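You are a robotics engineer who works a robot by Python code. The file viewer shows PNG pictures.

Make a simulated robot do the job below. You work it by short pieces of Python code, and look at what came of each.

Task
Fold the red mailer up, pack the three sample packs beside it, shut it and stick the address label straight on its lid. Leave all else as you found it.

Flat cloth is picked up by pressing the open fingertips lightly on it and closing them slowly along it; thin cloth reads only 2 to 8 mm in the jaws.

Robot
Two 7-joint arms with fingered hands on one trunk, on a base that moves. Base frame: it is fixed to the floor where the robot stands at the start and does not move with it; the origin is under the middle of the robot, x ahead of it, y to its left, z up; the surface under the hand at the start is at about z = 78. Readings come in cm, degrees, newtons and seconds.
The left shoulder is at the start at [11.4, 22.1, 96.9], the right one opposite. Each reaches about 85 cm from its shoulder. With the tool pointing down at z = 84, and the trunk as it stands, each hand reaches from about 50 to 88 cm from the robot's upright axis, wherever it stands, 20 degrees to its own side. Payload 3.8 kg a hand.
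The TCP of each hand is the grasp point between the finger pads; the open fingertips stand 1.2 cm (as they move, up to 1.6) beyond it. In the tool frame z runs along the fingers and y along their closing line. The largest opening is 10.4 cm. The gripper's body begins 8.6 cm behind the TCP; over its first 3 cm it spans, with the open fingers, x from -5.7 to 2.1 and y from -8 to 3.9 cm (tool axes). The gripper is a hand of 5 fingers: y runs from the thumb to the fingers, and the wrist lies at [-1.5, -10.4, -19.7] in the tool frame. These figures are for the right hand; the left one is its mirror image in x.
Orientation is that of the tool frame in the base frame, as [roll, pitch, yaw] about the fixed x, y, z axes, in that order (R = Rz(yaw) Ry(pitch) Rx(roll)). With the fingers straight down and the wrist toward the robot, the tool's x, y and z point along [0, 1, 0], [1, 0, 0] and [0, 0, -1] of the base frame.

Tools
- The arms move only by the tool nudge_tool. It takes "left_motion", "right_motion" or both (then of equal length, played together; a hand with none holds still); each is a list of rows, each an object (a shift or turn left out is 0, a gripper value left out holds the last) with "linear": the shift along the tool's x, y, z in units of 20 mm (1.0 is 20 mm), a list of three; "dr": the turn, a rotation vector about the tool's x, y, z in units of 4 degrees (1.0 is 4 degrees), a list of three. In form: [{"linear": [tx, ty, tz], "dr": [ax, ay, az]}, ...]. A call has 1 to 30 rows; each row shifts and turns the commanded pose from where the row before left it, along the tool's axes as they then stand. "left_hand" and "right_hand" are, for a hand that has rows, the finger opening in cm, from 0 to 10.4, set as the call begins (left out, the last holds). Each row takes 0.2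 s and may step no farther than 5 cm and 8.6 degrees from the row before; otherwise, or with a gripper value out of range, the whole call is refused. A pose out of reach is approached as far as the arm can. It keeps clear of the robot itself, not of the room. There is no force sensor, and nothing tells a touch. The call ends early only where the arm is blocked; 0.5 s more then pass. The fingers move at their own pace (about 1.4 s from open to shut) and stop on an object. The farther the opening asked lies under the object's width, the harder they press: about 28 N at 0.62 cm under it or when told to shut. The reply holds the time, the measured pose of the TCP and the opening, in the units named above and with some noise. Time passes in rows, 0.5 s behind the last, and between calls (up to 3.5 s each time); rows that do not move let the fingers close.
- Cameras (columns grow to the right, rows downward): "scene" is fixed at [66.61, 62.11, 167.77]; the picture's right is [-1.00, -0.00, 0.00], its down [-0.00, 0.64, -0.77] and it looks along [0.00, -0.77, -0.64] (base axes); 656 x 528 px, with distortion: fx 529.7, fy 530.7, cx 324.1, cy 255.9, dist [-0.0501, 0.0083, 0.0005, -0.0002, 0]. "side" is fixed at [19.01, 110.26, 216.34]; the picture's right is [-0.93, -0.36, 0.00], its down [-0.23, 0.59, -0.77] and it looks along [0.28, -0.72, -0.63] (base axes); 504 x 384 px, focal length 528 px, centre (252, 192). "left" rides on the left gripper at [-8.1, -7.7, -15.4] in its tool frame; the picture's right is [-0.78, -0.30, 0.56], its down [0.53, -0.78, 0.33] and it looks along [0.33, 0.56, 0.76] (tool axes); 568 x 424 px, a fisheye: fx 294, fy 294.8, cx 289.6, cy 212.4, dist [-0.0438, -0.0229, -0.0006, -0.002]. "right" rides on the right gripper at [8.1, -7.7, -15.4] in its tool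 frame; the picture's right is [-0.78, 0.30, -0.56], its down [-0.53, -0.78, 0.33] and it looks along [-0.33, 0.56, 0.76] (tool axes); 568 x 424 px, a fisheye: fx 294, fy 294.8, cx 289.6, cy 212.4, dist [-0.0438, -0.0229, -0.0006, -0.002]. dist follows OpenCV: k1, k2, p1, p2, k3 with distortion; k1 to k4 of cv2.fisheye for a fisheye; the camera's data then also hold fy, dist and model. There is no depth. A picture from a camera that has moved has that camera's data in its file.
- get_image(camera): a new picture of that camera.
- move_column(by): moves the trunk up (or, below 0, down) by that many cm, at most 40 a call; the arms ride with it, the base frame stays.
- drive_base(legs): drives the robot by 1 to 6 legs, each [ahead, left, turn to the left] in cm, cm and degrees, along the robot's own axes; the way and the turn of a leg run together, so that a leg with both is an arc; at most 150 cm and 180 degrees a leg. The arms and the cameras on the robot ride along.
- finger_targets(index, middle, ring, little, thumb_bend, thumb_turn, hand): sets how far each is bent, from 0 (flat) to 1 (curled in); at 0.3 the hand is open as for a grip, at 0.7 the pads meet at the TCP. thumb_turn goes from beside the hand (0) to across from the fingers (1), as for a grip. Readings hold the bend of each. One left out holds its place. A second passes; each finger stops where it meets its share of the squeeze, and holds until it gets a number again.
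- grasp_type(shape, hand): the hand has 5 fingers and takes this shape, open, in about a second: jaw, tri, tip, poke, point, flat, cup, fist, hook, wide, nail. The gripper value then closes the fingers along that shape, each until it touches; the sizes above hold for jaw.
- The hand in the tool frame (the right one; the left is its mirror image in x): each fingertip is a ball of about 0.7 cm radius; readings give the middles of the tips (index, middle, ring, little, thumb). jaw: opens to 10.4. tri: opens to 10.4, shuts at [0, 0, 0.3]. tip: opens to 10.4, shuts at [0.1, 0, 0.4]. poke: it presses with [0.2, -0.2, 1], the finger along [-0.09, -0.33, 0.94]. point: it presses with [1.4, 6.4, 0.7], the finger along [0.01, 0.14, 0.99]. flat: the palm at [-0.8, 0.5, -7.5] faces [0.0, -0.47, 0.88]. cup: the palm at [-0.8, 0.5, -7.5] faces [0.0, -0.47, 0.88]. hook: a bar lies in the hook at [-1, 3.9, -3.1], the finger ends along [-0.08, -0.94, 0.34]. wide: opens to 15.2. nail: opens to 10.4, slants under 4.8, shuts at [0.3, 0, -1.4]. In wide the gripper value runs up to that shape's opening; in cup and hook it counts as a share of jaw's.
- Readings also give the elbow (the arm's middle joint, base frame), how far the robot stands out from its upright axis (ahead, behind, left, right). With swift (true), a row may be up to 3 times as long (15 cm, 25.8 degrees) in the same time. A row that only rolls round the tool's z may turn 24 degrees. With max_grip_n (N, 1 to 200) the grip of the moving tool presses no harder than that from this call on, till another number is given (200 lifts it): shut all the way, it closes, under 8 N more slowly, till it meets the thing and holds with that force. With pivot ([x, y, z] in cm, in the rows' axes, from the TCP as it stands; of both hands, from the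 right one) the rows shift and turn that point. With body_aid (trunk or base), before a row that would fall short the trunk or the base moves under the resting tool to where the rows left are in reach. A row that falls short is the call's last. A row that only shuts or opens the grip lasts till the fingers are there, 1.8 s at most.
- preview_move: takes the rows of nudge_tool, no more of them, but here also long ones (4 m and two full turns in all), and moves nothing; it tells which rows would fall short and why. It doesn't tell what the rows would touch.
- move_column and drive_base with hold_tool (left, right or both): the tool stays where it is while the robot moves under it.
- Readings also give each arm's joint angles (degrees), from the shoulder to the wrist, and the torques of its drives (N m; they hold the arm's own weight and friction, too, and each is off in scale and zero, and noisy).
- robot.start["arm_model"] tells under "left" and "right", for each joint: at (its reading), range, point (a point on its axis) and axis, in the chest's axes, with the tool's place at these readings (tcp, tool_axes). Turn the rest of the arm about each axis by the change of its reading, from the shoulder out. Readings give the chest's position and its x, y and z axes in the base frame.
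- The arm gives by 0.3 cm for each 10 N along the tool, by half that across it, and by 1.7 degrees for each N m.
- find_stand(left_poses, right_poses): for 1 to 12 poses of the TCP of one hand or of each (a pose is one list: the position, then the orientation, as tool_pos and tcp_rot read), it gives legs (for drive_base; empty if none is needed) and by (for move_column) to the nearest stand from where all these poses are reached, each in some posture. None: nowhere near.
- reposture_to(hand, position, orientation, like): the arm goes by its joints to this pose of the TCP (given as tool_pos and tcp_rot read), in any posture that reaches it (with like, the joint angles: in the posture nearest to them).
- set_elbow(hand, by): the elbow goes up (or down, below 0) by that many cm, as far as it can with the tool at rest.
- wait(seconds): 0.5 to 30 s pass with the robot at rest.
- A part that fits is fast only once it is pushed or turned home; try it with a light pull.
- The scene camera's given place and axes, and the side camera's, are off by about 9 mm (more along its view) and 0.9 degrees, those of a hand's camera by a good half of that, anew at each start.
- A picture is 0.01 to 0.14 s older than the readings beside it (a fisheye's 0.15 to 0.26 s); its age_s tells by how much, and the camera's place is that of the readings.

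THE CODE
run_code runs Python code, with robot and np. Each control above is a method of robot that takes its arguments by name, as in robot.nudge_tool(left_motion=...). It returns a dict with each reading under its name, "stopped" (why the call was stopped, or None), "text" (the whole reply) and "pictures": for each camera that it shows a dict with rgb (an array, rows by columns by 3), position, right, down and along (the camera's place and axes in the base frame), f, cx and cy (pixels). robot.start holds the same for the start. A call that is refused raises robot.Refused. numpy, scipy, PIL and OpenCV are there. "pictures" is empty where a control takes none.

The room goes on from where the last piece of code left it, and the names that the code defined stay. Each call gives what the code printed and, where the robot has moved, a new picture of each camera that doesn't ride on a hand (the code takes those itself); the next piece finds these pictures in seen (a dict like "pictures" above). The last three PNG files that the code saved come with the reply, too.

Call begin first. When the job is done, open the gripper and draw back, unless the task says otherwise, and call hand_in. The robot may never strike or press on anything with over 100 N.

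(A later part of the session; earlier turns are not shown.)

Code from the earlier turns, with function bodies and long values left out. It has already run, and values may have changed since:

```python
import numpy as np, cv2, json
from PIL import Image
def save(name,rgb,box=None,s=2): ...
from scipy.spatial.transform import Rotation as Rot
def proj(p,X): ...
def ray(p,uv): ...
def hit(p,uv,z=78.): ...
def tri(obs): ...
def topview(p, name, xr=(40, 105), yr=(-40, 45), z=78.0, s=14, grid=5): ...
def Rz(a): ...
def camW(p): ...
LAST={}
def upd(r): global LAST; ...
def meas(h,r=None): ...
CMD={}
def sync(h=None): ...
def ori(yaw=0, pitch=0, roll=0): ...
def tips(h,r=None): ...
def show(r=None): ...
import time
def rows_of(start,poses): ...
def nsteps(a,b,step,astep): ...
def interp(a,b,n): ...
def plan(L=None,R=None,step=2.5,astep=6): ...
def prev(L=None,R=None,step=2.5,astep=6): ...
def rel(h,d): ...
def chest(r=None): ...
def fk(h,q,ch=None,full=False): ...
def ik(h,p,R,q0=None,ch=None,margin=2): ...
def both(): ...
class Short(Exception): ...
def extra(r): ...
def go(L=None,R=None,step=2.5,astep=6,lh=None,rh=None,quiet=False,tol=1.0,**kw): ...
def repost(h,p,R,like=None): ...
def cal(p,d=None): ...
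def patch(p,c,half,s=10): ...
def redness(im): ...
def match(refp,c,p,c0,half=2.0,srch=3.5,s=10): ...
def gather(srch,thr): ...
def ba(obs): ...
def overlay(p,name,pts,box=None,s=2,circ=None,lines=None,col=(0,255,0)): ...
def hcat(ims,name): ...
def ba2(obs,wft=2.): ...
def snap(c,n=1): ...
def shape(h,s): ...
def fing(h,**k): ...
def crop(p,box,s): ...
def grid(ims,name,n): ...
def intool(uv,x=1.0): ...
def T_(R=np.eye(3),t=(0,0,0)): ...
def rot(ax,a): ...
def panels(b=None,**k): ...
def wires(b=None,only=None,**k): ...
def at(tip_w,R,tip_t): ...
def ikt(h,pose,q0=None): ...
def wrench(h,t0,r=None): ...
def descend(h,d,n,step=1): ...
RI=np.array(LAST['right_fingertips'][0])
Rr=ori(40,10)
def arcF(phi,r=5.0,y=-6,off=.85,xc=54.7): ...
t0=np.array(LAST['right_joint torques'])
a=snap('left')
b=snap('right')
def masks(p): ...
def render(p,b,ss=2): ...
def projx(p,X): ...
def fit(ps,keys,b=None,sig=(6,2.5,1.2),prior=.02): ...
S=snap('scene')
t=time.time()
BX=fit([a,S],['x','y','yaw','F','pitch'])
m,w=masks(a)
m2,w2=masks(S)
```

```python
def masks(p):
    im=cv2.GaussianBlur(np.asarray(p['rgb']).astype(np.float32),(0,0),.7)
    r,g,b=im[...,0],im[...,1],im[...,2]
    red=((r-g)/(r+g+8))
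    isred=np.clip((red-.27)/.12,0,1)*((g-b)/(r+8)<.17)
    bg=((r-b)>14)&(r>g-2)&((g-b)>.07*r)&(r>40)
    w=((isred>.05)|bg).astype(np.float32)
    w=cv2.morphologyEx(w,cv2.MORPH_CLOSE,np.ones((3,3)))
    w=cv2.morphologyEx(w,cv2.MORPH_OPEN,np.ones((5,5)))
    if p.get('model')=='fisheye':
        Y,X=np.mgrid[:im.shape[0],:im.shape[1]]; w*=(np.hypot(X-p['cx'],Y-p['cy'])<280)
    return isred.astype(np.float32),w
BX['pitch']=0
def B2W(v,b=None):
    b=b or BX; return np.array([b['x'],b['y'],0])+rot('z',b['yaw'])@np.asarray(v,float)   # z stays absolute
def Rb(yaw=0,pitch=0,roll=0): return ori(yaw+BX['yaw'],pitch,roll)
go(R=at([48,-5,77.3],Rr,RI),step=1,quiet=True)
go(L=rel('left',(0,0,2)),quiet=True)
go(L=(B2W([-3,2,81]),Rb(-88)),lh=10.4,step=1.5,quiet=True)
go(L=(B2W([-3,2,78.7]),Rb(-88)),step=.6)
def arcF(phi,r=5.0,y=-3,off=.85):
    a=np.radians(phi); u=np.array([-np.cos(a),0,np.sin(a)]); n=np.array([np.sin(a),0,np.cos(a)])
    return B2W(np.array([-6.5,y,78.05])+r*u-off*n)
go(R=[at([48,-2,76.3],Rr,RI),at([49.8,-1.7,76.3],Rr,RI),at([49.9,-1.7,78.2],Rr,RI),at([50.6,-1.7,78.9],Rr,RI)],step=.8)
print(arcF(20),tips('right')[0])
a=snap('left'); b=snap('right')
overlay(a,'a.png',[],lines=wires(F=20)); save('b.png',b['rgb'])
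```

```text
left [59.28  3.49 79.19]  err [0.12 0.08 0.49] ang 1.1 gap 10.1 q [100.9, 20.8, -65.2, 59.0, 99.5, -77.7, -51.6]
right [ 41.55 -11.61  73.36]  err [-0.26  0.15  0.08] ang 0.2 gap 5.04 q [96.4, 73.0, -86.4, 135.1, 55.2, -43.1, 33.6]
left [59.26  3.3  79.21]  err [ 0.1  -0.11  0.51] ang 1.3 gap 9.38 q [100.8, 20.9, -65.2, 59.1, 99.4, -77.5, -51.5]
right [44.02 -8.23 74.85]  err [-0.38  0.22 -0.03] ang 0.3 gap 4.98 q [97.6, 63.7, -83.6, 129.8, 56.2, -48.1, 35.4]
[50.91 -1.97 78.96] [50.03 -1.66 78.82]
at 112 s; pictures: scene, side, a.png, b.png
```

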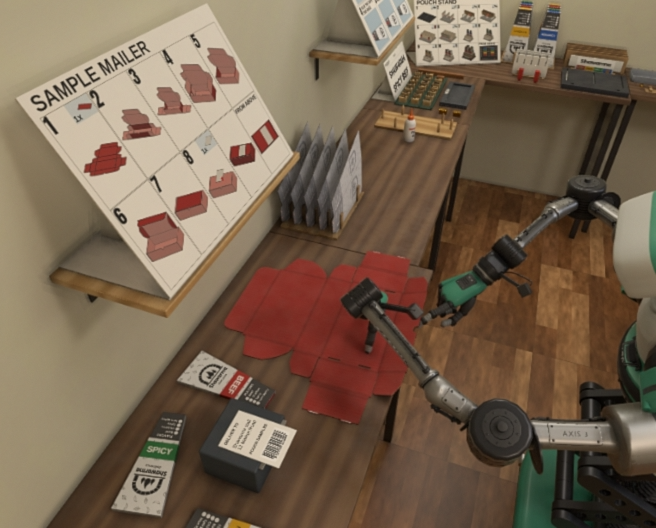

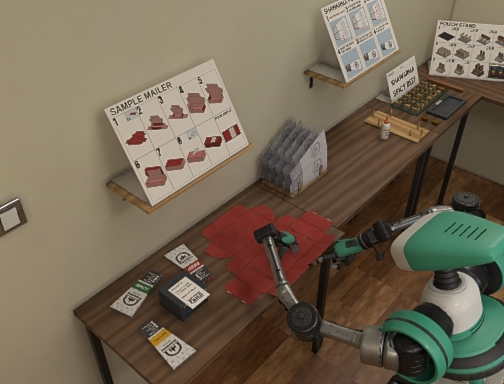

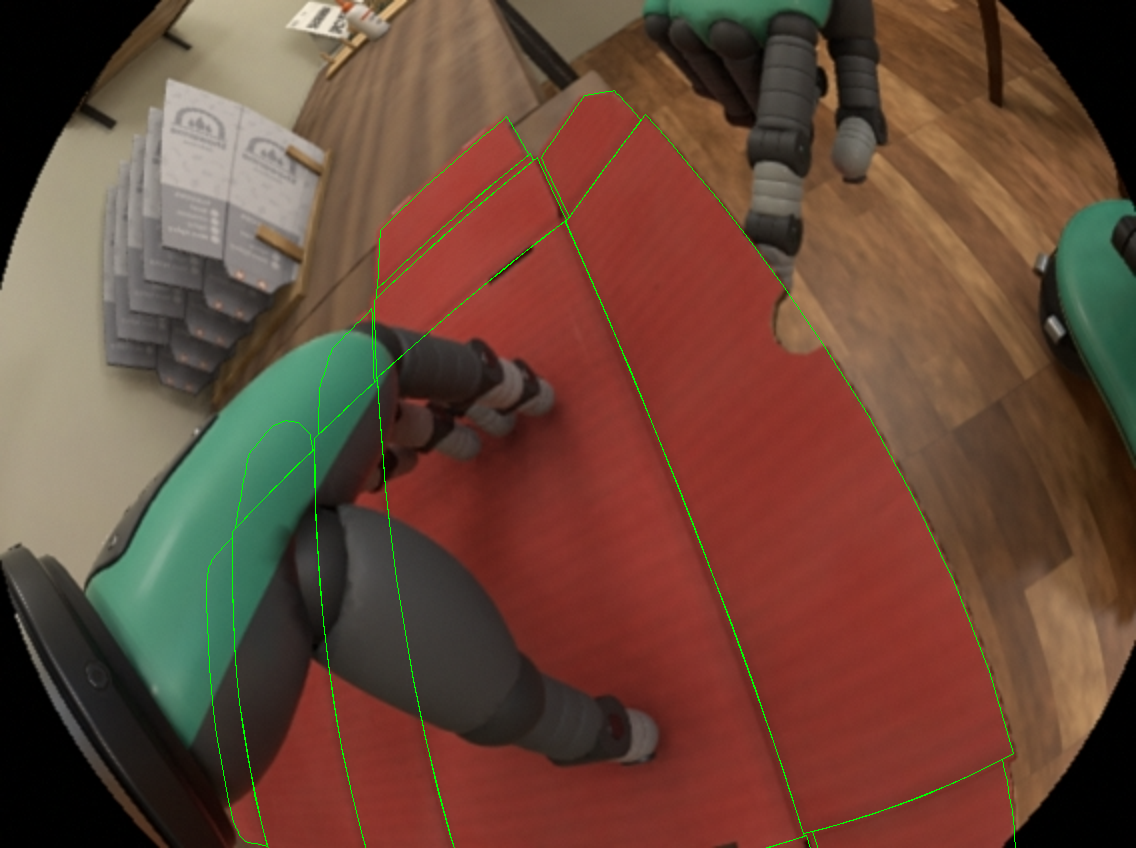

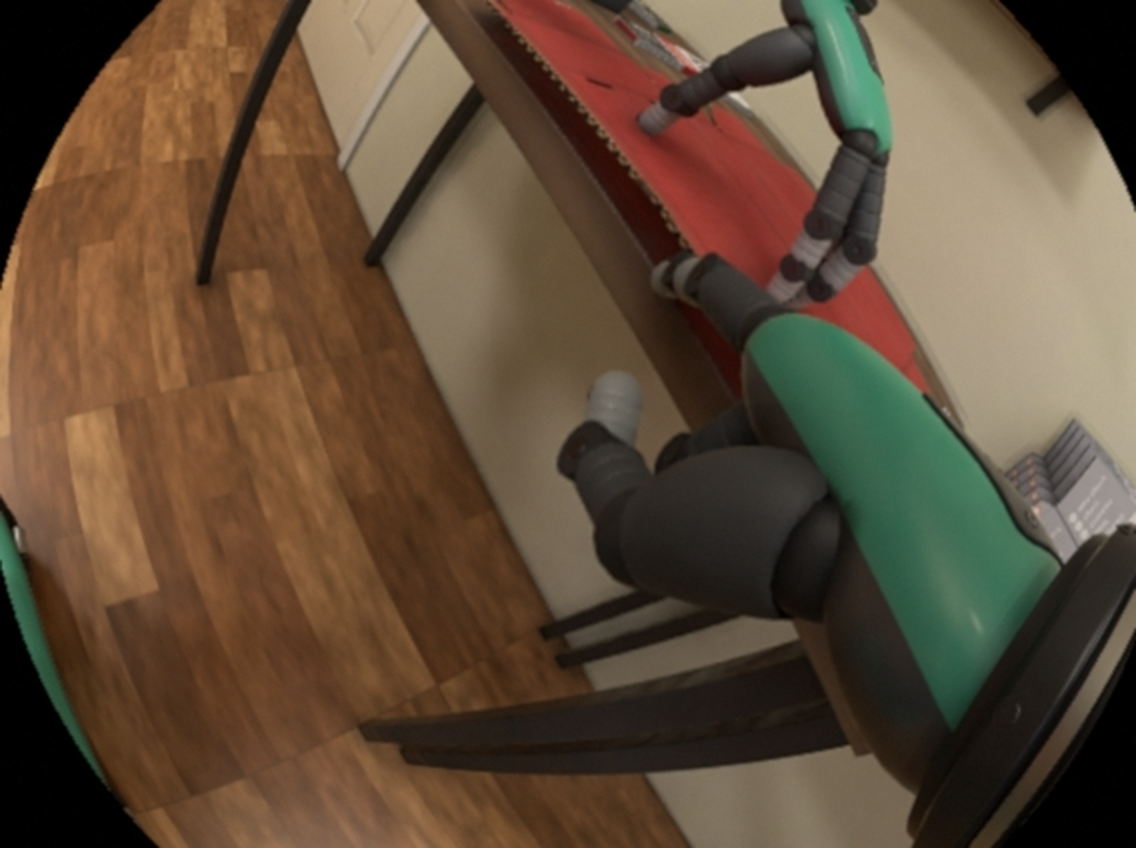

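```python
go(R=[at(arcF(f,r),Rr,RI) for f,r in [(28,4.9),(38,4.7),(50,4.6),(60,4.6),(70,4.6),(80,4.6),(90,4.6),(100,4.6)]],step=.9)
a=snap('left'); S=snap('scene'); b=snap('right')
B1=fit([a,S,b],['x','y','yaw','F'],{**BX,'F':95})
overlay(a,'a.png',[],lines=wires(B1))
go(R=[at(arcF(f,r),Rr,RI) for f,r in [(80,4.6),(60,4.6),(40,4.6)]],step=1.5)
a=snap('left'); S=snap('scene'); b=snap('right')
BX=fit([a,S,b],['x','y','yaw','F'],{**B1,'F':70})
overlay(a,'b.png',[],lines=wires()); overlay(b,'c.png',[],lines=wires())
```

```text
left [59.29  3.39 79.31]  err [ 0.13 -0.02  0.61] ang 1.5 gap 9.45 q [100.7, 20.8, -65.2, 59.0, 99.3, -77.2, -51.5]
right [49.31 -8.42 78.78]  err [-0.34  0.08  0.07] ang 0.4 gap 5.03 q [102.8, 58.2, -81.5, 118.7, 67.4, -49.4, 26.3]
{'x': 64.22, 'y': 1.38, 'yaw': 4.11, 'F': 73.24} cost 8357
left [59.3   3.29 79.33]  err [ 0.14 -0.12  0.63] ang 1.3 gap 9.37 q [100.8, 20.7, -65.2, 59.0, 99.4, -77.4, -51.4]
right [45.6  -8.53 76.31]  err [-0.03  0.16 -0.03] ang 0.4 gap 4.71 q [98.9, 62.7, -82.3, 127.2, 59.8, -48.4, 32.9]
{'x': 64.21, 'y': 1.41, 'yaw': 4.13, 'F': 43.51} cost 5986
at 121 s; pictures: scene, side, a.png, b.png, c.png
```

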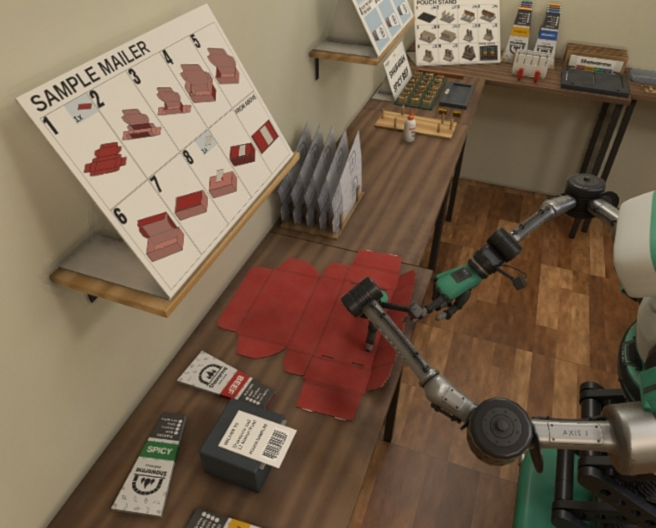

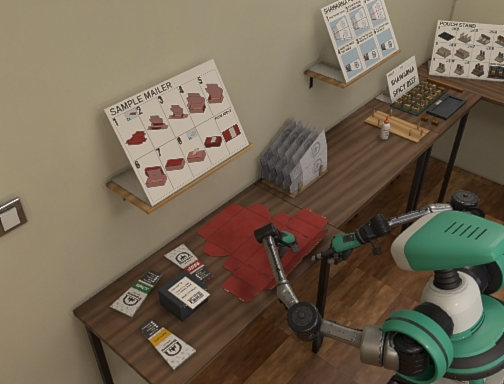

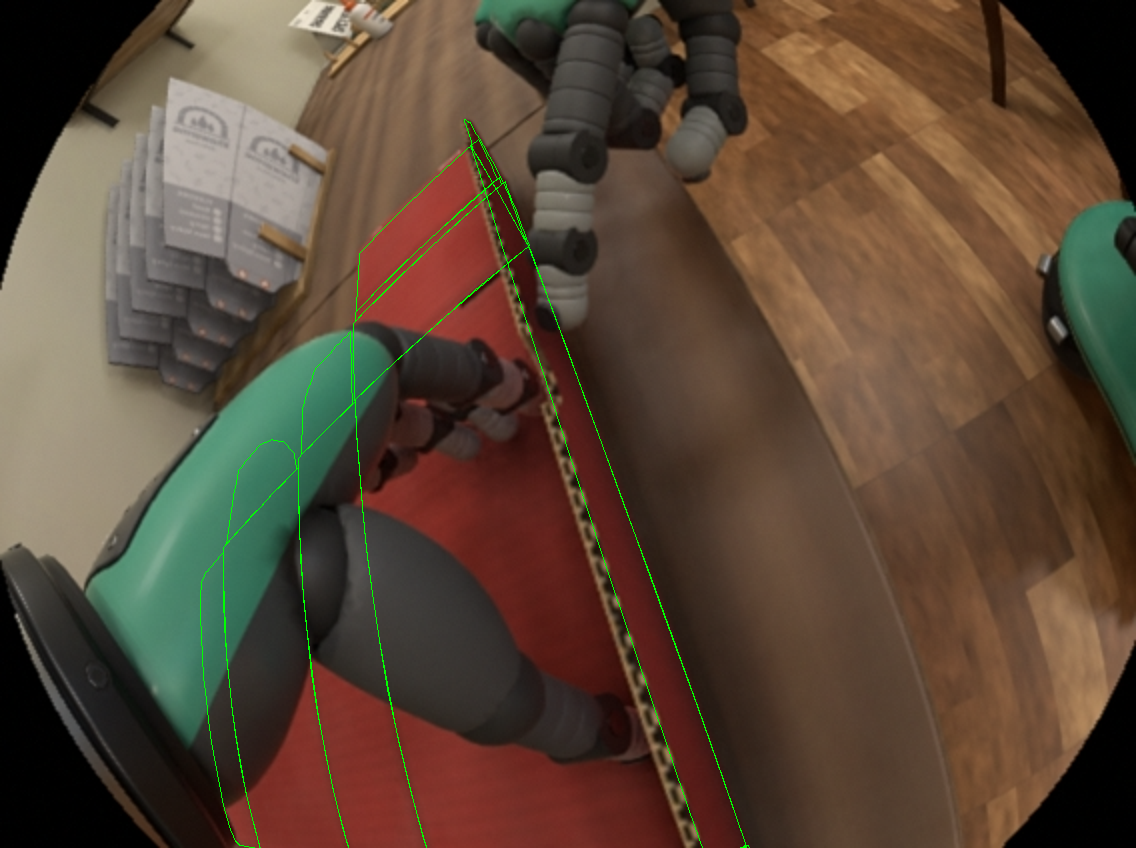

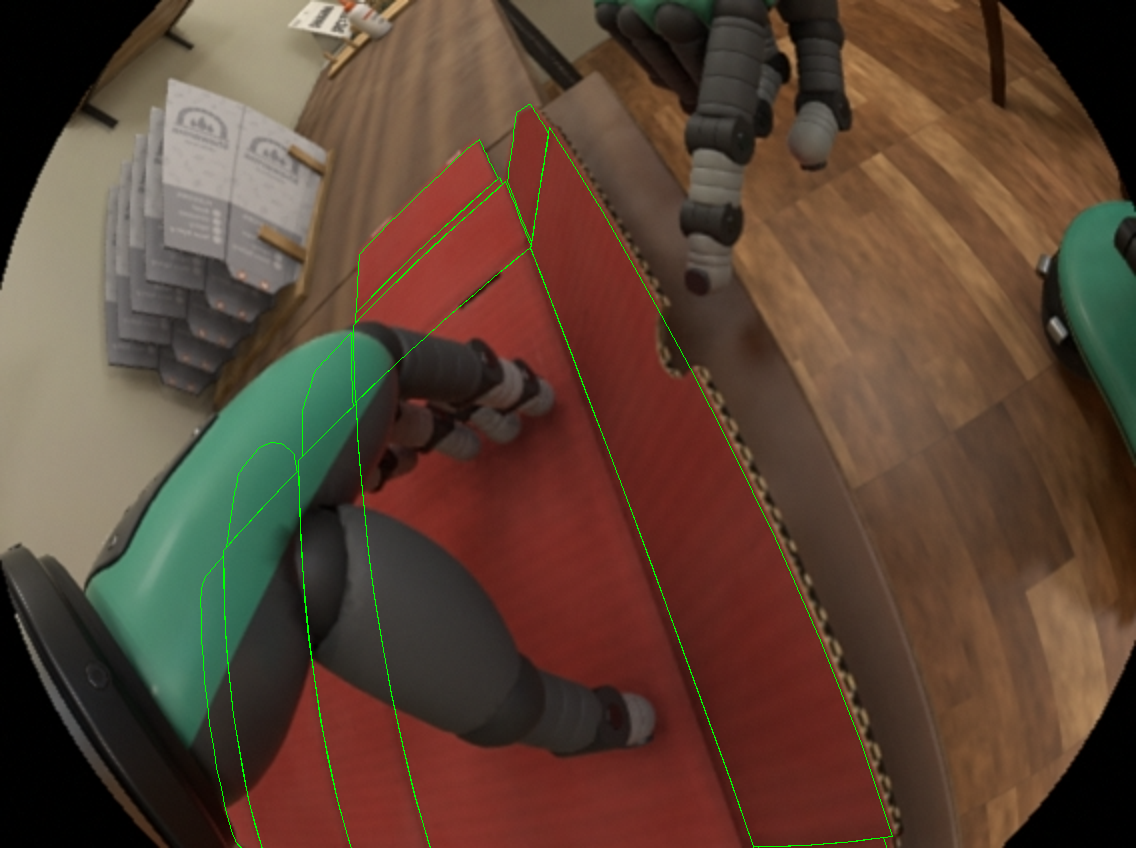

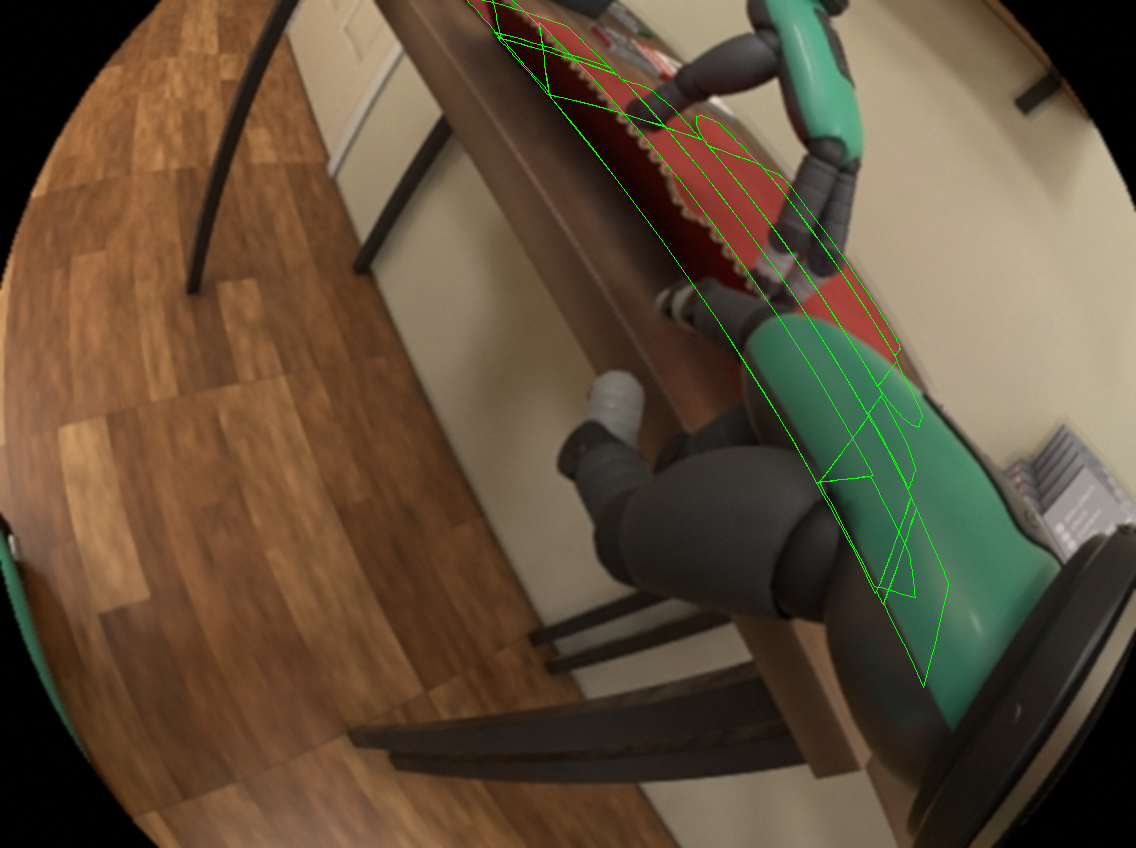

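```python
def trim(hs=('left','right'),n=3):
    acc={h:[] for h in hs}
    for i in range(n):
        upd(robot.wait(seconds=.5))
        for h in hs: acc[h].append(meas(h))
    for h in hs:
        CMD[h]=(np.mean([a[0] for a in acc[h]],0),Rot.from_matrix([a[1] for a in acc[h]]).mean().as_matrix())
go(L=rel('left',(1,0,4)),R=rel('right',(-3,-2,1)),quiet=True)
shape('left','wide'); upd(robot.wait(seconds=.5)); trim()
print(LAST['left_fingertips'],LAST['left_finger_gap'])
go(L=(B2W([0,1,81]),Rb(-88)),step=1.5)
print(tips('left'))
go(L=(B2W([0,1,78.6]),Rb(-88)),step=1)
descend('left',(0,0,-.25),6)
b=snap('right'); save('b.png',b['rgb']); save('a.png',snap('left')['rgb'])
```

```text
[[-0.7, 8.29, -1.41], [1.12, 8.3, -1.27], [2.87, 8.3, -1.7], [4.64, 7.77, -3.78], [0.04, -8.33, -1.48]] 15.11
left [64.19  2.29 80.99]  err [ 0.06 -0.12 -0.01] ang 0.4 gap 15.11 q [109.9, 2.1, -63.6, 22.3, 98.5, -82.6, -65.6]
right [ 42.65 -10.54  77.19]  err [ 0.   -0.01 -0.01] ang 0.0 gap 5.24 q [98.8, 70.0, -80.9, 134.1, 61.9, -48.7, 32.3]
[[64.36 -6.03 82.4 ]
 [66.17 -5.85 82.25]
 [67.91 -5.67 82.67]
 [69.63 -4.96 84.75]
 [63.39 10.58 82.47]]
left [64.19  2.37 78.51]  err [ 0.06 -0.04 -0.09] ang 0.3 gap 15.11 q [107.3, 2.4, -63.4, 23.2, 97.6, -80.7, -66.5]
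right [ 42.66 -10.53  77.18]  err [ 0.01  0.   -0.02] ang 0.0 gap 5.24 q [98.8, 70.0, -80.9, 134.1, 61.9, -48.7, 32.3]
[64.14  2.41 78.35] err [ 0.08 -0.07  0.03] rot [ 0.19  0.12 -0.13] F [-0.1  0.1  0.3] tipz [79.76 79.62 80.05 82.12 79.89] dtip [0. 0. 0. 0. 0.]
[64.14  2.41 78.1 ] err [ 0.13 -0.14  0.11] rot [ 0.19  0.12 -0.03] F [0.  0.2 0.3] tipz [79.59 79.45 79.88 81.95 79.72] dtip [0. 0. 0. 0. 0.]
[64.14  2.41 77.85] err [ 0.04 -0.03  0.02] rot [ 0.19  0.12 -0.13] F [0.  0.6 0.7] tipz [79.25 79.11 79.54 81.61 79.38] dtip [0. 0. 0. 0. 0.]
[64.14  2.41 77.6 ] err [-0.09 -0.15  0.11] rot [ 0.09  0.11 -0.13] F [-0.4  0.7  1.5] tipz [79.11 78.96 79.39 81.47 79.2 ] dtip [0. 0. 0. 0. 0.]
[64.14  2.41 77.35] err [-0.04 -0.2   0.21] rot [-0.29 -0.13 -0.13] F [0.1 1.2 3.7] tipz [79.01 78.97 79.31 81.39 79.  ] dtip [0.   0.09 0.   0.   0.  ]
[64.14  2.41 77.1 ] err [ 0.13 -0.15  0.38] rot [-0.59 -0.16 -0.13] F [-0.4  1.9  6.3] tipz [78.98 79.   79.27 81.35 79.04] dtip [0.   0.16 0.   0.   0.17]
at 132 s; pictures: scene, side, b.png, a.png
```

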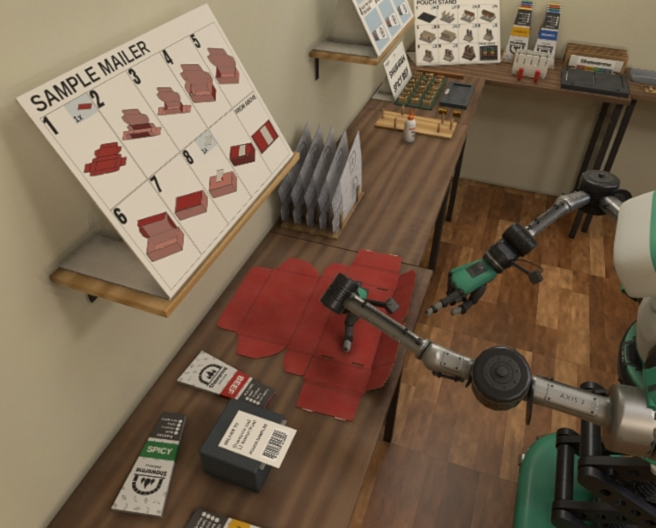

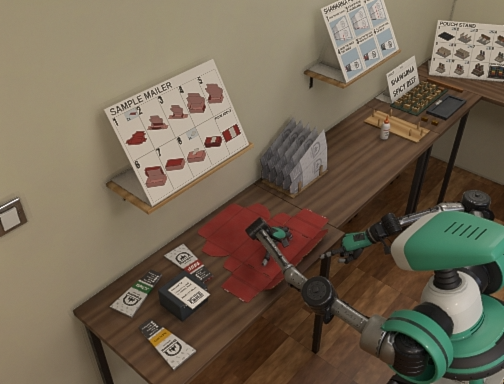

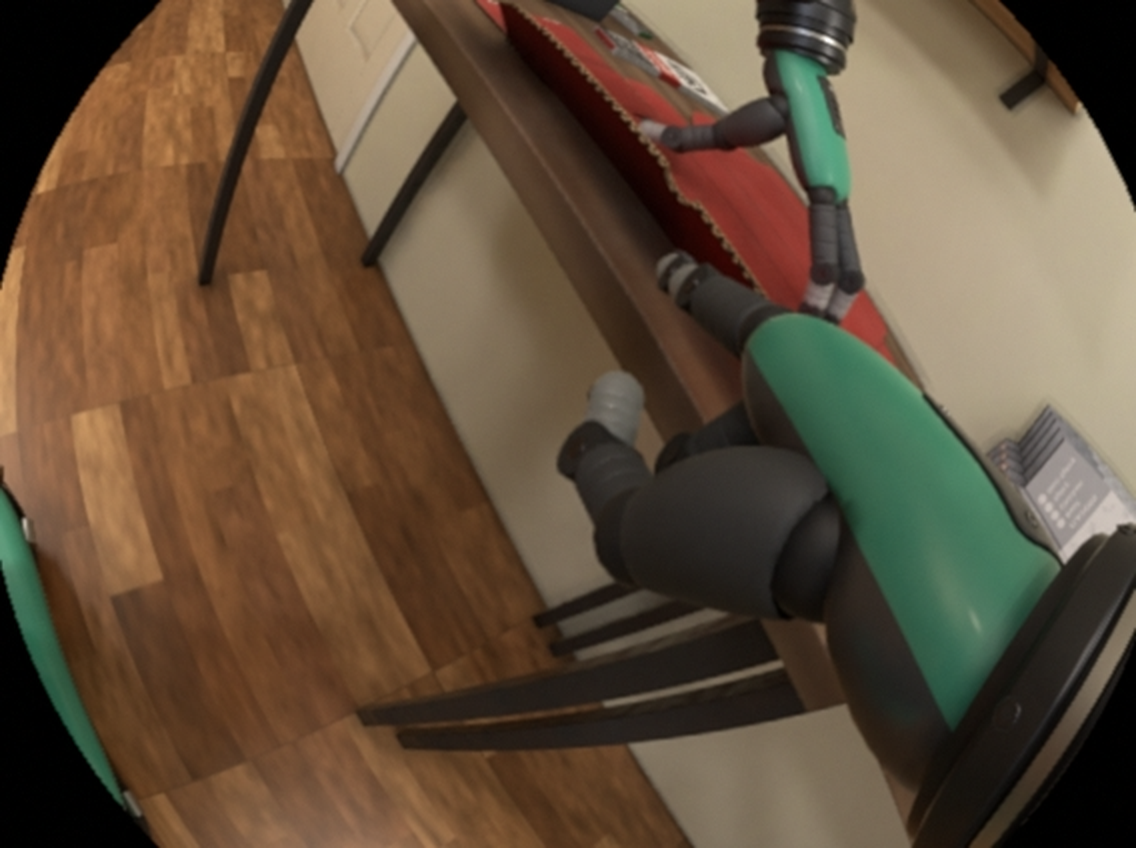

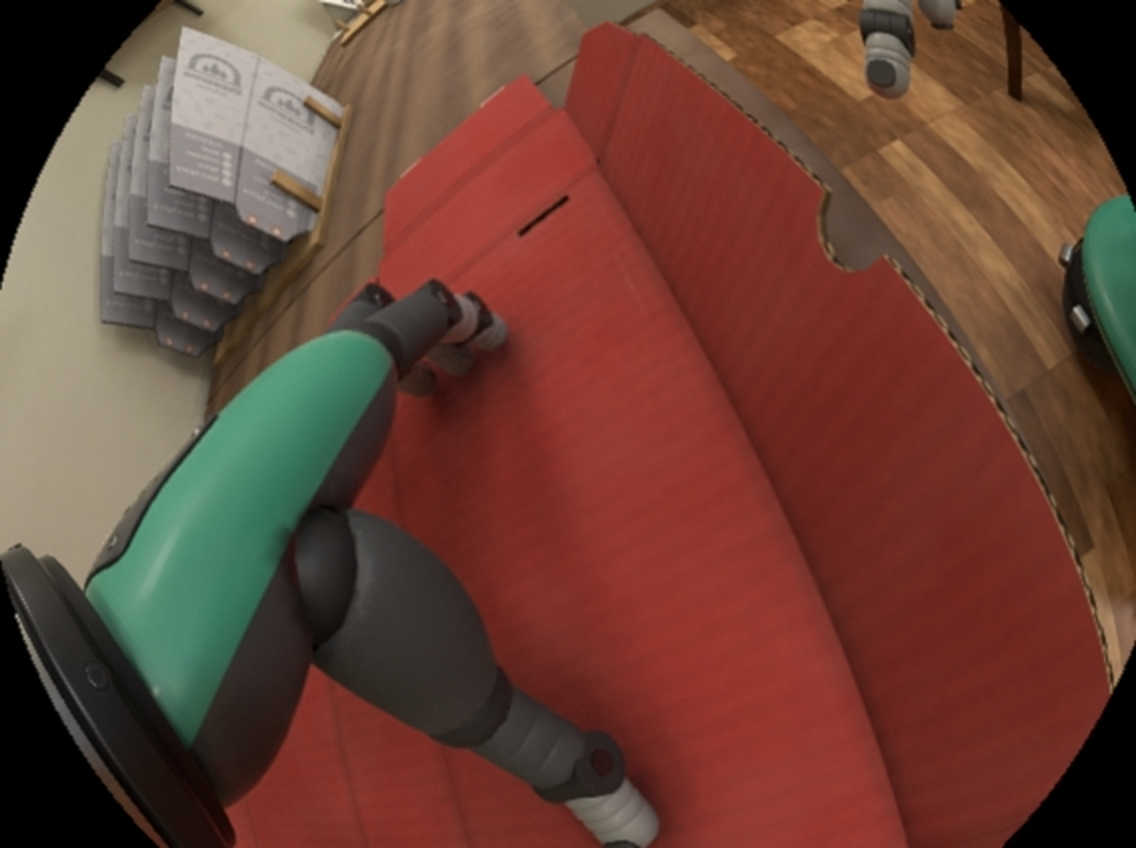

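```python
BX['z']=78.13
go(L=(CMD['left'][0]+[-4,0,0],ori(-88)),R=rel('right',(-2,-1,0)),step=.6,astep=1)
a=snap('left'); S=snap('scene'); b=snap('right')
BX=fit([a,S,b],['x','y','yaw','F'],{**BX,'x':61,'yaw':1})
overlay(a,'a.png',[],lines=wires())
```

```text
left [60.15  2.22 77.48]  err [ 0.02 -0.19  0.38] ang 0.8 gap 15.07 q [100.6, 15.8, -65.5, 50.9, 99.2, -78.3, -57.2]
right [ 40.64 -11.7   77.4 ]  err [-0.01 -0.17  0.2 ] ang 0.1 gap 5.24 q [97.9, 74.8, -80.6, 138.3, 62.0, -47.8, 32.2]
{'x': 64.08, 'y': 1.49, 'yaw': 4.21, 'F': 41.67} cost 6252
at 134 s; pictures: scene, side, a.png
```

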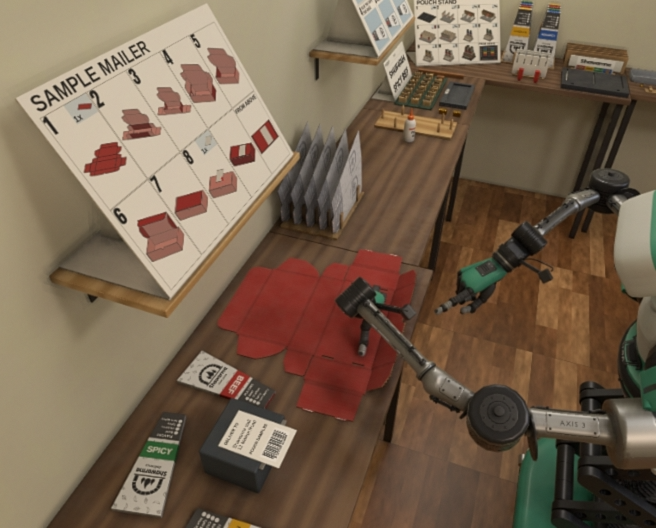

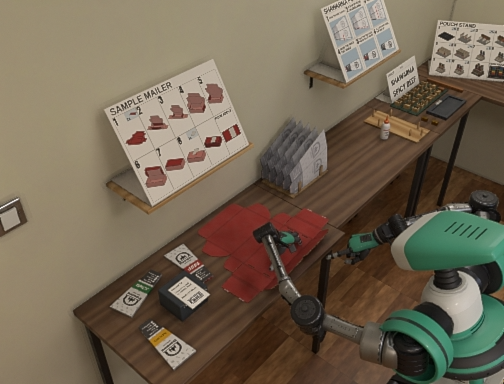

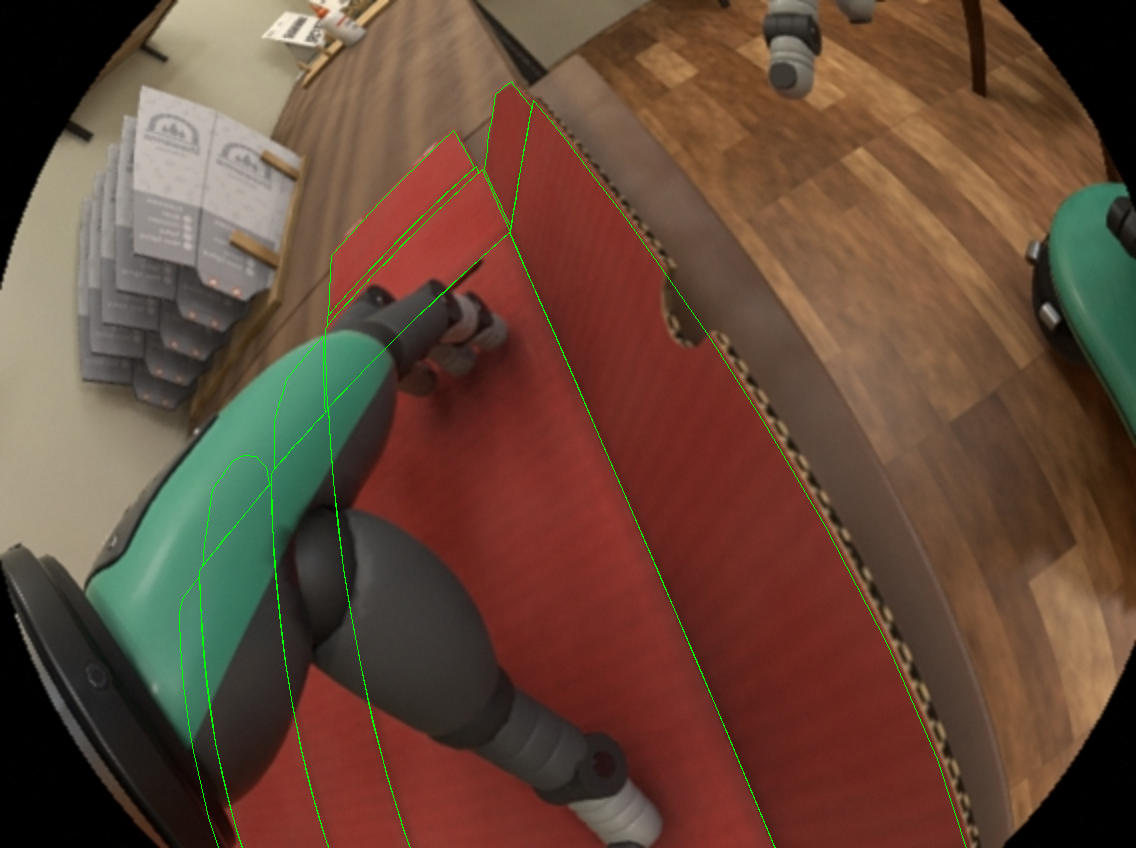

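```python
go(L=rel('left',(2,0,4)),R=at([47,-6,83],Rr,RI),quiet=True)
upd(robot.drive_base(legs=[[7,0,0]],hold_tool='left')); trim(); show(); print(tips('right')[0])
go(L=(B2W([.8,0,78.6]),Rb(-88)),R=at(arcF(25,5,-3,1.2)+[-1.5,0,1],Rr,RI),step=1.2)
tl=np.array(LAST['left_joint torques'])
go(L=(B2W([.8,0,76.2]),Rb(-88)),step=.5); print(wrench('left',tl),LAST['left_fingertips'])
def arcF(phi,r=5.0,y=-3,off=.95):
    a=np.radians(phi); u=np.array([-np.cos(a),0,np.sin(a)]); n=np.array([np.sin(a),0,np.cos(a)])
    return B2W(np.array([-6.5,y,78.13])+r*u-off*n)
go(R=at(arcF(35,5,-3),Rr,RI),step=1,quiet=True)
t0=np.array(LAST['right_joint torques'])
for f,pit in [(55,10),(75,5),(90,0)]:
    go(R=[at(arcF(f-10,5),ori(40,pit),RI),at(arcF(f,5),ori(40,pit),RI)],step=.8,quiet=True); print(f,wrench('right',t0),LAST['right_fingertips'][0],meas('right')[0]-CMD['right'][0])
a=snap('left'); S=snap('scene'); b=snap('right')
BX=fit([a,S,b],['x','y','yaw','F'],{**BX,'F':85})
overlay(a,'a.png',[],lines=wires())
```

```text
left [62.14  2.41 81.22]  err [ 0.  0. -0.] ang 0.0 gap 15.12 q [100.7, 24.9, -65.0, 71.3, 99.5, -79.5, -44.7]
right [ 47.7  -12.74  79.12]  err [-0.  0.  0.] ang 0.0 gap 5.24 q [99.9, 77.2, -78.3, 138.3, 68.3, -48.8, 28.2]
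[53.95 -5.96 83.41]
left [64.73  1.56 78.54]  err [-0.14  0.01 -0.06] ang 0.1 gap 15.12 q [99.6, 20.9, -65.8, 63.9, 96.9, -76.0, -45.5]
right [45.03 -9.08 76.07]  err [-0.06  0.02  0.01] ang 0.4 gap 5.54 q [95.0, 72.3, -80.8, 143.1, 53.0, -50.5, 40.9]
left [64.84  1.52 77.38]  err [-0.04 -0.02  1.18] ang 0.9 gap 15.19 q [97.8, 21.1, -65.4, 64.2, 96.2, -74.2, -46.5]
right [44.97 -9.04 76.05]  err [-0.12  0.06 -0.01] ang 0.2 gap 5.1 q [95.0, 72.2, -80.9, 142.8, 53.2, -50.6, 40.7]
Traceback (most recent call last):
  File "code28", line 6, in <module>
    go(L=(B2W([.8,0,76.2]),Rb(-88)),step=.5); print(wrench('left',tl),LAST['left_fingertips'])
    ~~^^^^^^^^^^^^^^^^^^^^^^^^^^^^^^^^^^^^^^
  File "code8", line 21, in go
    raise Short(str(r['stopped'])+str(ex))
Short: None[]
at 141 s; pictures: scene, side
```

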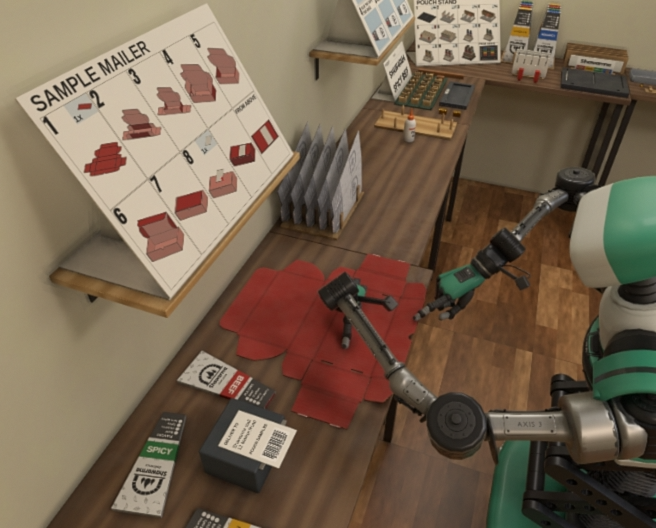

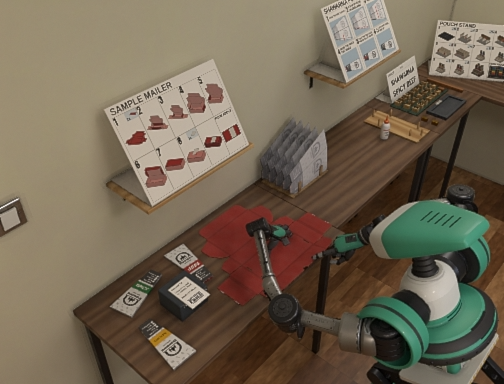

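```python
CMD['left']=(np.array([64.88,1.54,76.2]),Rb(-88))
print(wrench('left',tl),LAST['left_fingertips'],tips('right')[0])
a=snap('left'); S=snap('scene'); b=snap('right')
BX=fit([a,S,b],['x','y','yaw','F'],{**BX,'F':35,'x':63.5,'y':3})
overlay(a,'a.png',[],lines=wires()); overlay(S,'b.png',[],(200,230,470,450),4,lines=wires())
```

```text
[ 0.42  2.95 18.72] [[-0.61, 8.25, -1.49], [1.12, 8.51, -1.48], [2.87, 8.3, -1.7], [4.64, 7.77, -3.78], [-0.07, -8.33, -1.57]] [51.06 -2.32 80.16]
{'x': 63.16, 'y': 3.24, 'yaw': 0.58, 'F': 12.07} cost 8134
at 142 s; pictures: a.png, b.png
```

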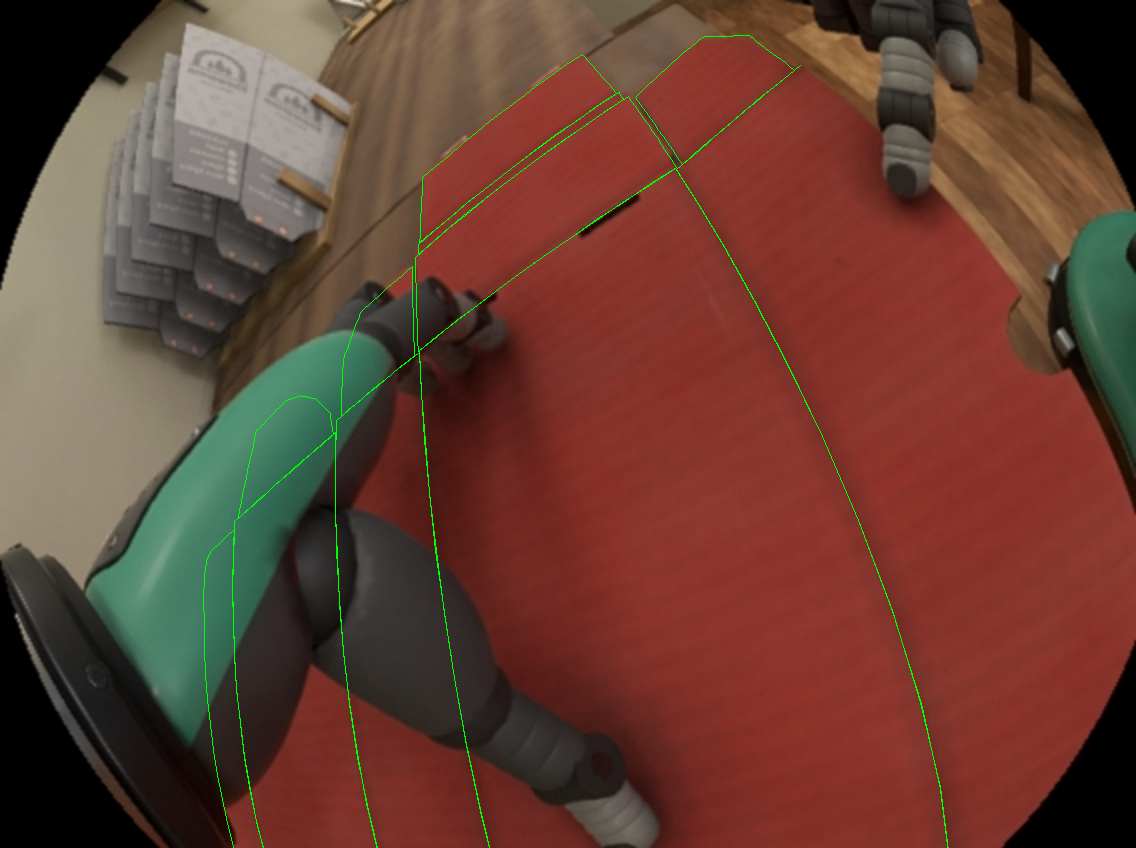

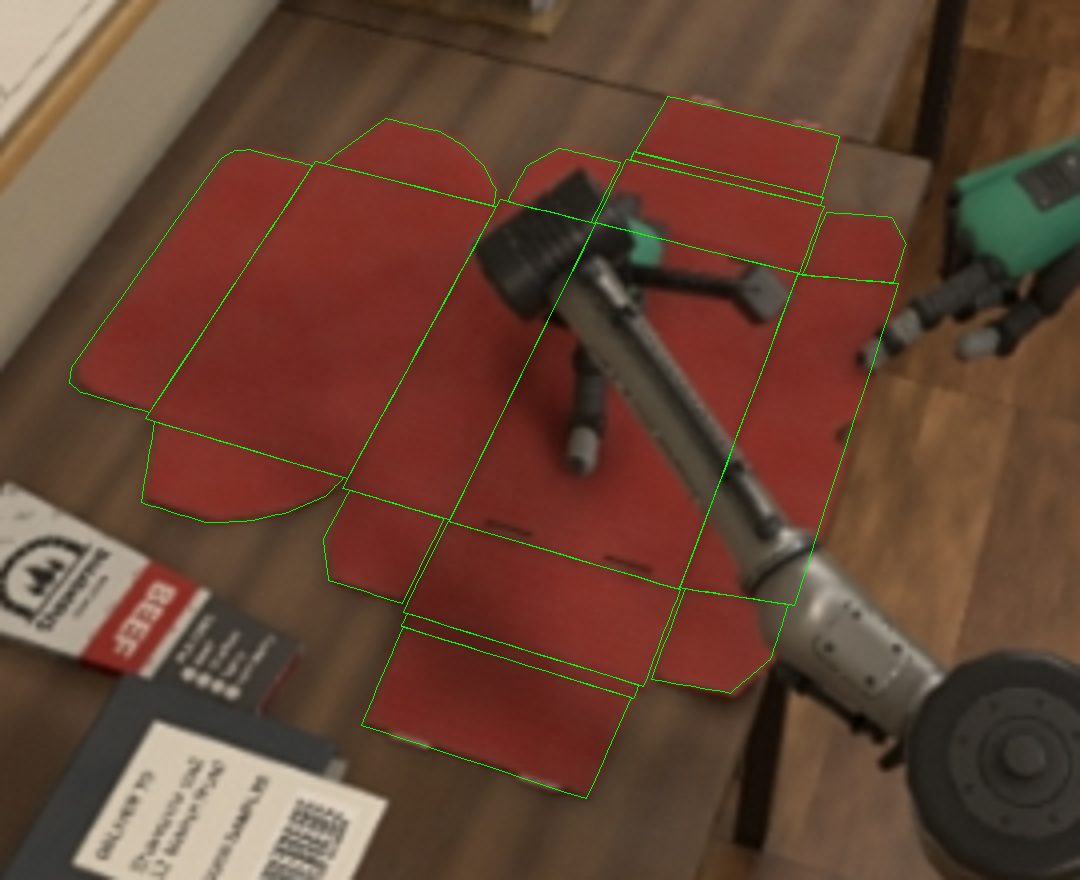

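```python
def go(L=None,R=None,step=2.5,astep=6,lh=None,rh=None,quiet=False,tol=2.2,**kw):
    path=plan(L,R,step,astep); n=len(next(iter(path.values())))
    for i in range(0,n,30):
        a=dict(kw)
        for h in path: a[h+'_motion']=rows_of(CMD[h],path[h][i:i+30])
        if lh is not None and i==0: a['left_hand']=lh
        if rh is not None and i==0: a['right_hand']=rh
        r=upd(robot.nudge_tool(**a))
        for h in path: CMD[h]=path[h][i:i+30][-1]
        ex=extra(r)
        bad=any(np.linalg.norm(meas(h)[0]-CMD[h][0])>tol or np.degrees(Rot.from_matrix(meas(h)[1]@CMD[h][1].T).magnitude())>2*tol for h in path)
        if ex: print(ex)
        if r['stopped'] or bad or any('short' in e for e in ex):
            show(); print(r['text'][-400:]); print('CMD was',CMD)
            for h in path: sync(h)
            raise Short(str(r['stopped'])+str(ex))
    if not quiet: show()
def chk(L=None,R=None,**k):
    path=plan(L,R,**k); n=len(next(iter(path.values()))); kk=int(np.ceil(n/30))
    r=robot.preview_move(**{h+'_motion':rows_of(CMD[h],path[h][::-1][::kk][::-1]) for h in path})
    if 'every row' not in r['text']: raise Short(r['text'].split('\n')[0])
def cgo(L=None,R=None,**k):
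    chk(L,R,**{a:k[a] for a in ('step','astep') if a in k}); go(L,R,**k)
R48=ori(50,5)
cgo(R=[at([51.3,-4,84],R48,RI),at([49.6,-4,84],R48,RI),at([49.6,-4,80],R48,RI)],step=1.2)
a=snap('left'); S=snap('scene')
BX=fit([a,S],['x','y','yaw','F'],{**BX,'F':35})
overlay(a,'a.png',[],lines=wires())
```

```text
left [64.86  1.32 77.44]  err [-0.02 -0.22  1.24] ang 1.3 gap 15.19 q [97.8, 21.2, -65.3, 64.4, 96.3, -74.2, -46.6]
right [ 44.51 -12.09  76.81]  err [ 0.05 -0.12  0.02] ang 0.2 gap 5.09 q [96.5, 76.5, -77.7, 138.7, 75.8, -50.0, 15.2]
{'x': 63.06, 'y': 3.16, 'yaw': 0.58, 'F': 20.62} cost 6401
at 145 s; pictures: scene, side, a.png
```

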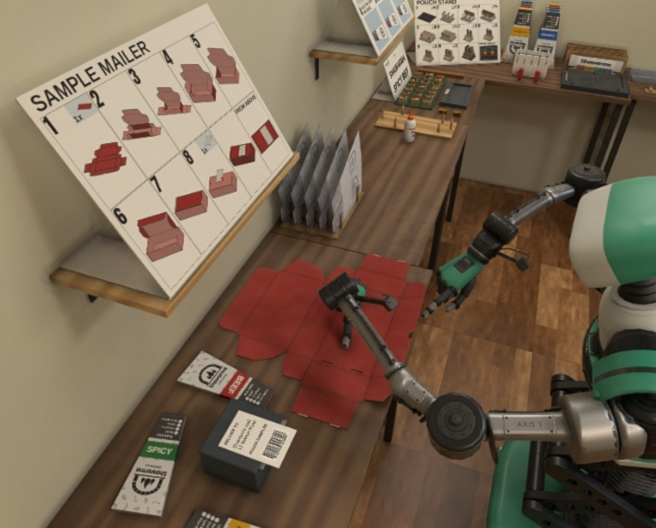

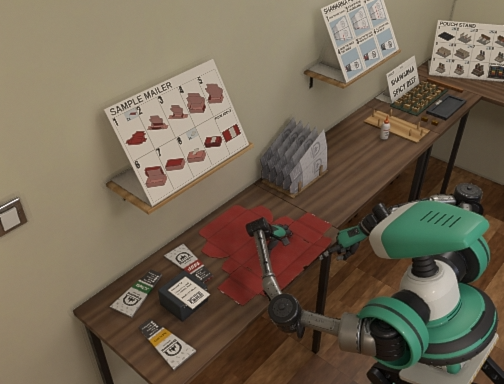

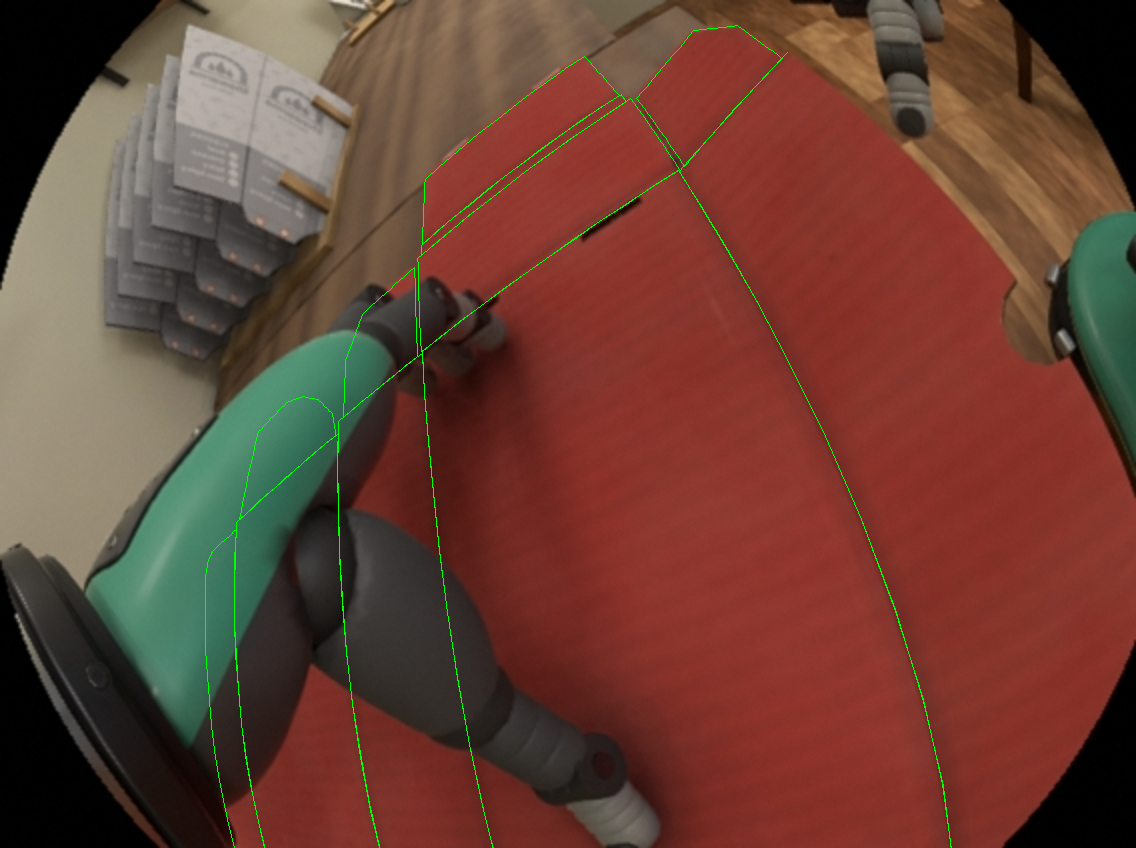

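```python
def arcF(phi,r=5.0,y=-3,off=.95):
    a=np.radians(phi); u=np.array([-np.cos(a),0,np.sin(a)]); n=np.array([np.sin(a),0,np.cos(a)])
    return B2W(np.array([-6.5,y,78.13])+r*u-off*n)
R45=ori(45,8)
cgo(R=[at([49.8,-3,78.9],R45,RI),at([51,-2,79.0],R45,RI),at(arcF(28,5.1,-4.5),R45,RI)],step=.7,quiet=True)
t0=np.array(LAST['right_joint torques'])
for f,pit in [(45,8),(60,8),(75,5),(90,0)]:
    go(R=[at(arcF(f-8,5,-4),ori(42,pit),RI),at(arcF(f,5,-4),ori(42,pit),RI)],step=.8,quiet=True); print(f,wrench('right',t0),LAST['right_fingertips'][0],meas('right')[0]-CMD['right'][0])
a=snap('left'); S=snap('scene'); b=snap('right')
BX=fit([a,S,b],['x','y','yaw','F'],{**BX,'F':85})
overlay(a,'a.png',[],lines=wires()); show()
```

```text
45 [-3.56 -0.38  0.68] [0.6, 9.14, -1.91] [-0.15  0.01 -0.05]
60 [-5.45  0.49  0.89] [1.78, 9.57, -2.51] [-0.2  -0.   -0.09]
75 [-6.17 -0.75 -1.11] [1.07, 9.64, -2.45] [-0.14 -0.13  0.01]
90 [-8.38 -0.4  -1.63] [0.79, 9.76, -2.64] [-0.18  0.15  0.03]
{'x': 63.75, 'y': 3.19, 'yaw': 0.56, 'F': 85.83} cost 8263
left [64.94  1.28 77.45]  err [ 0.06 -0.26  1.25] ang 1.4 gap 15.21 q [97.8, 21.3, -65.2, 64.6, 96.4, -74.0, -46.4]
right [49.1  -8.11 80.78]  err [-0.18  0.15  0.03] ang 1.2 gap 5.19 q [107.0, 58.5, -78.2, 127.3, 76.0, -64.6, 28.2]
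at 152 s; pictures: scene, side, a.png
```

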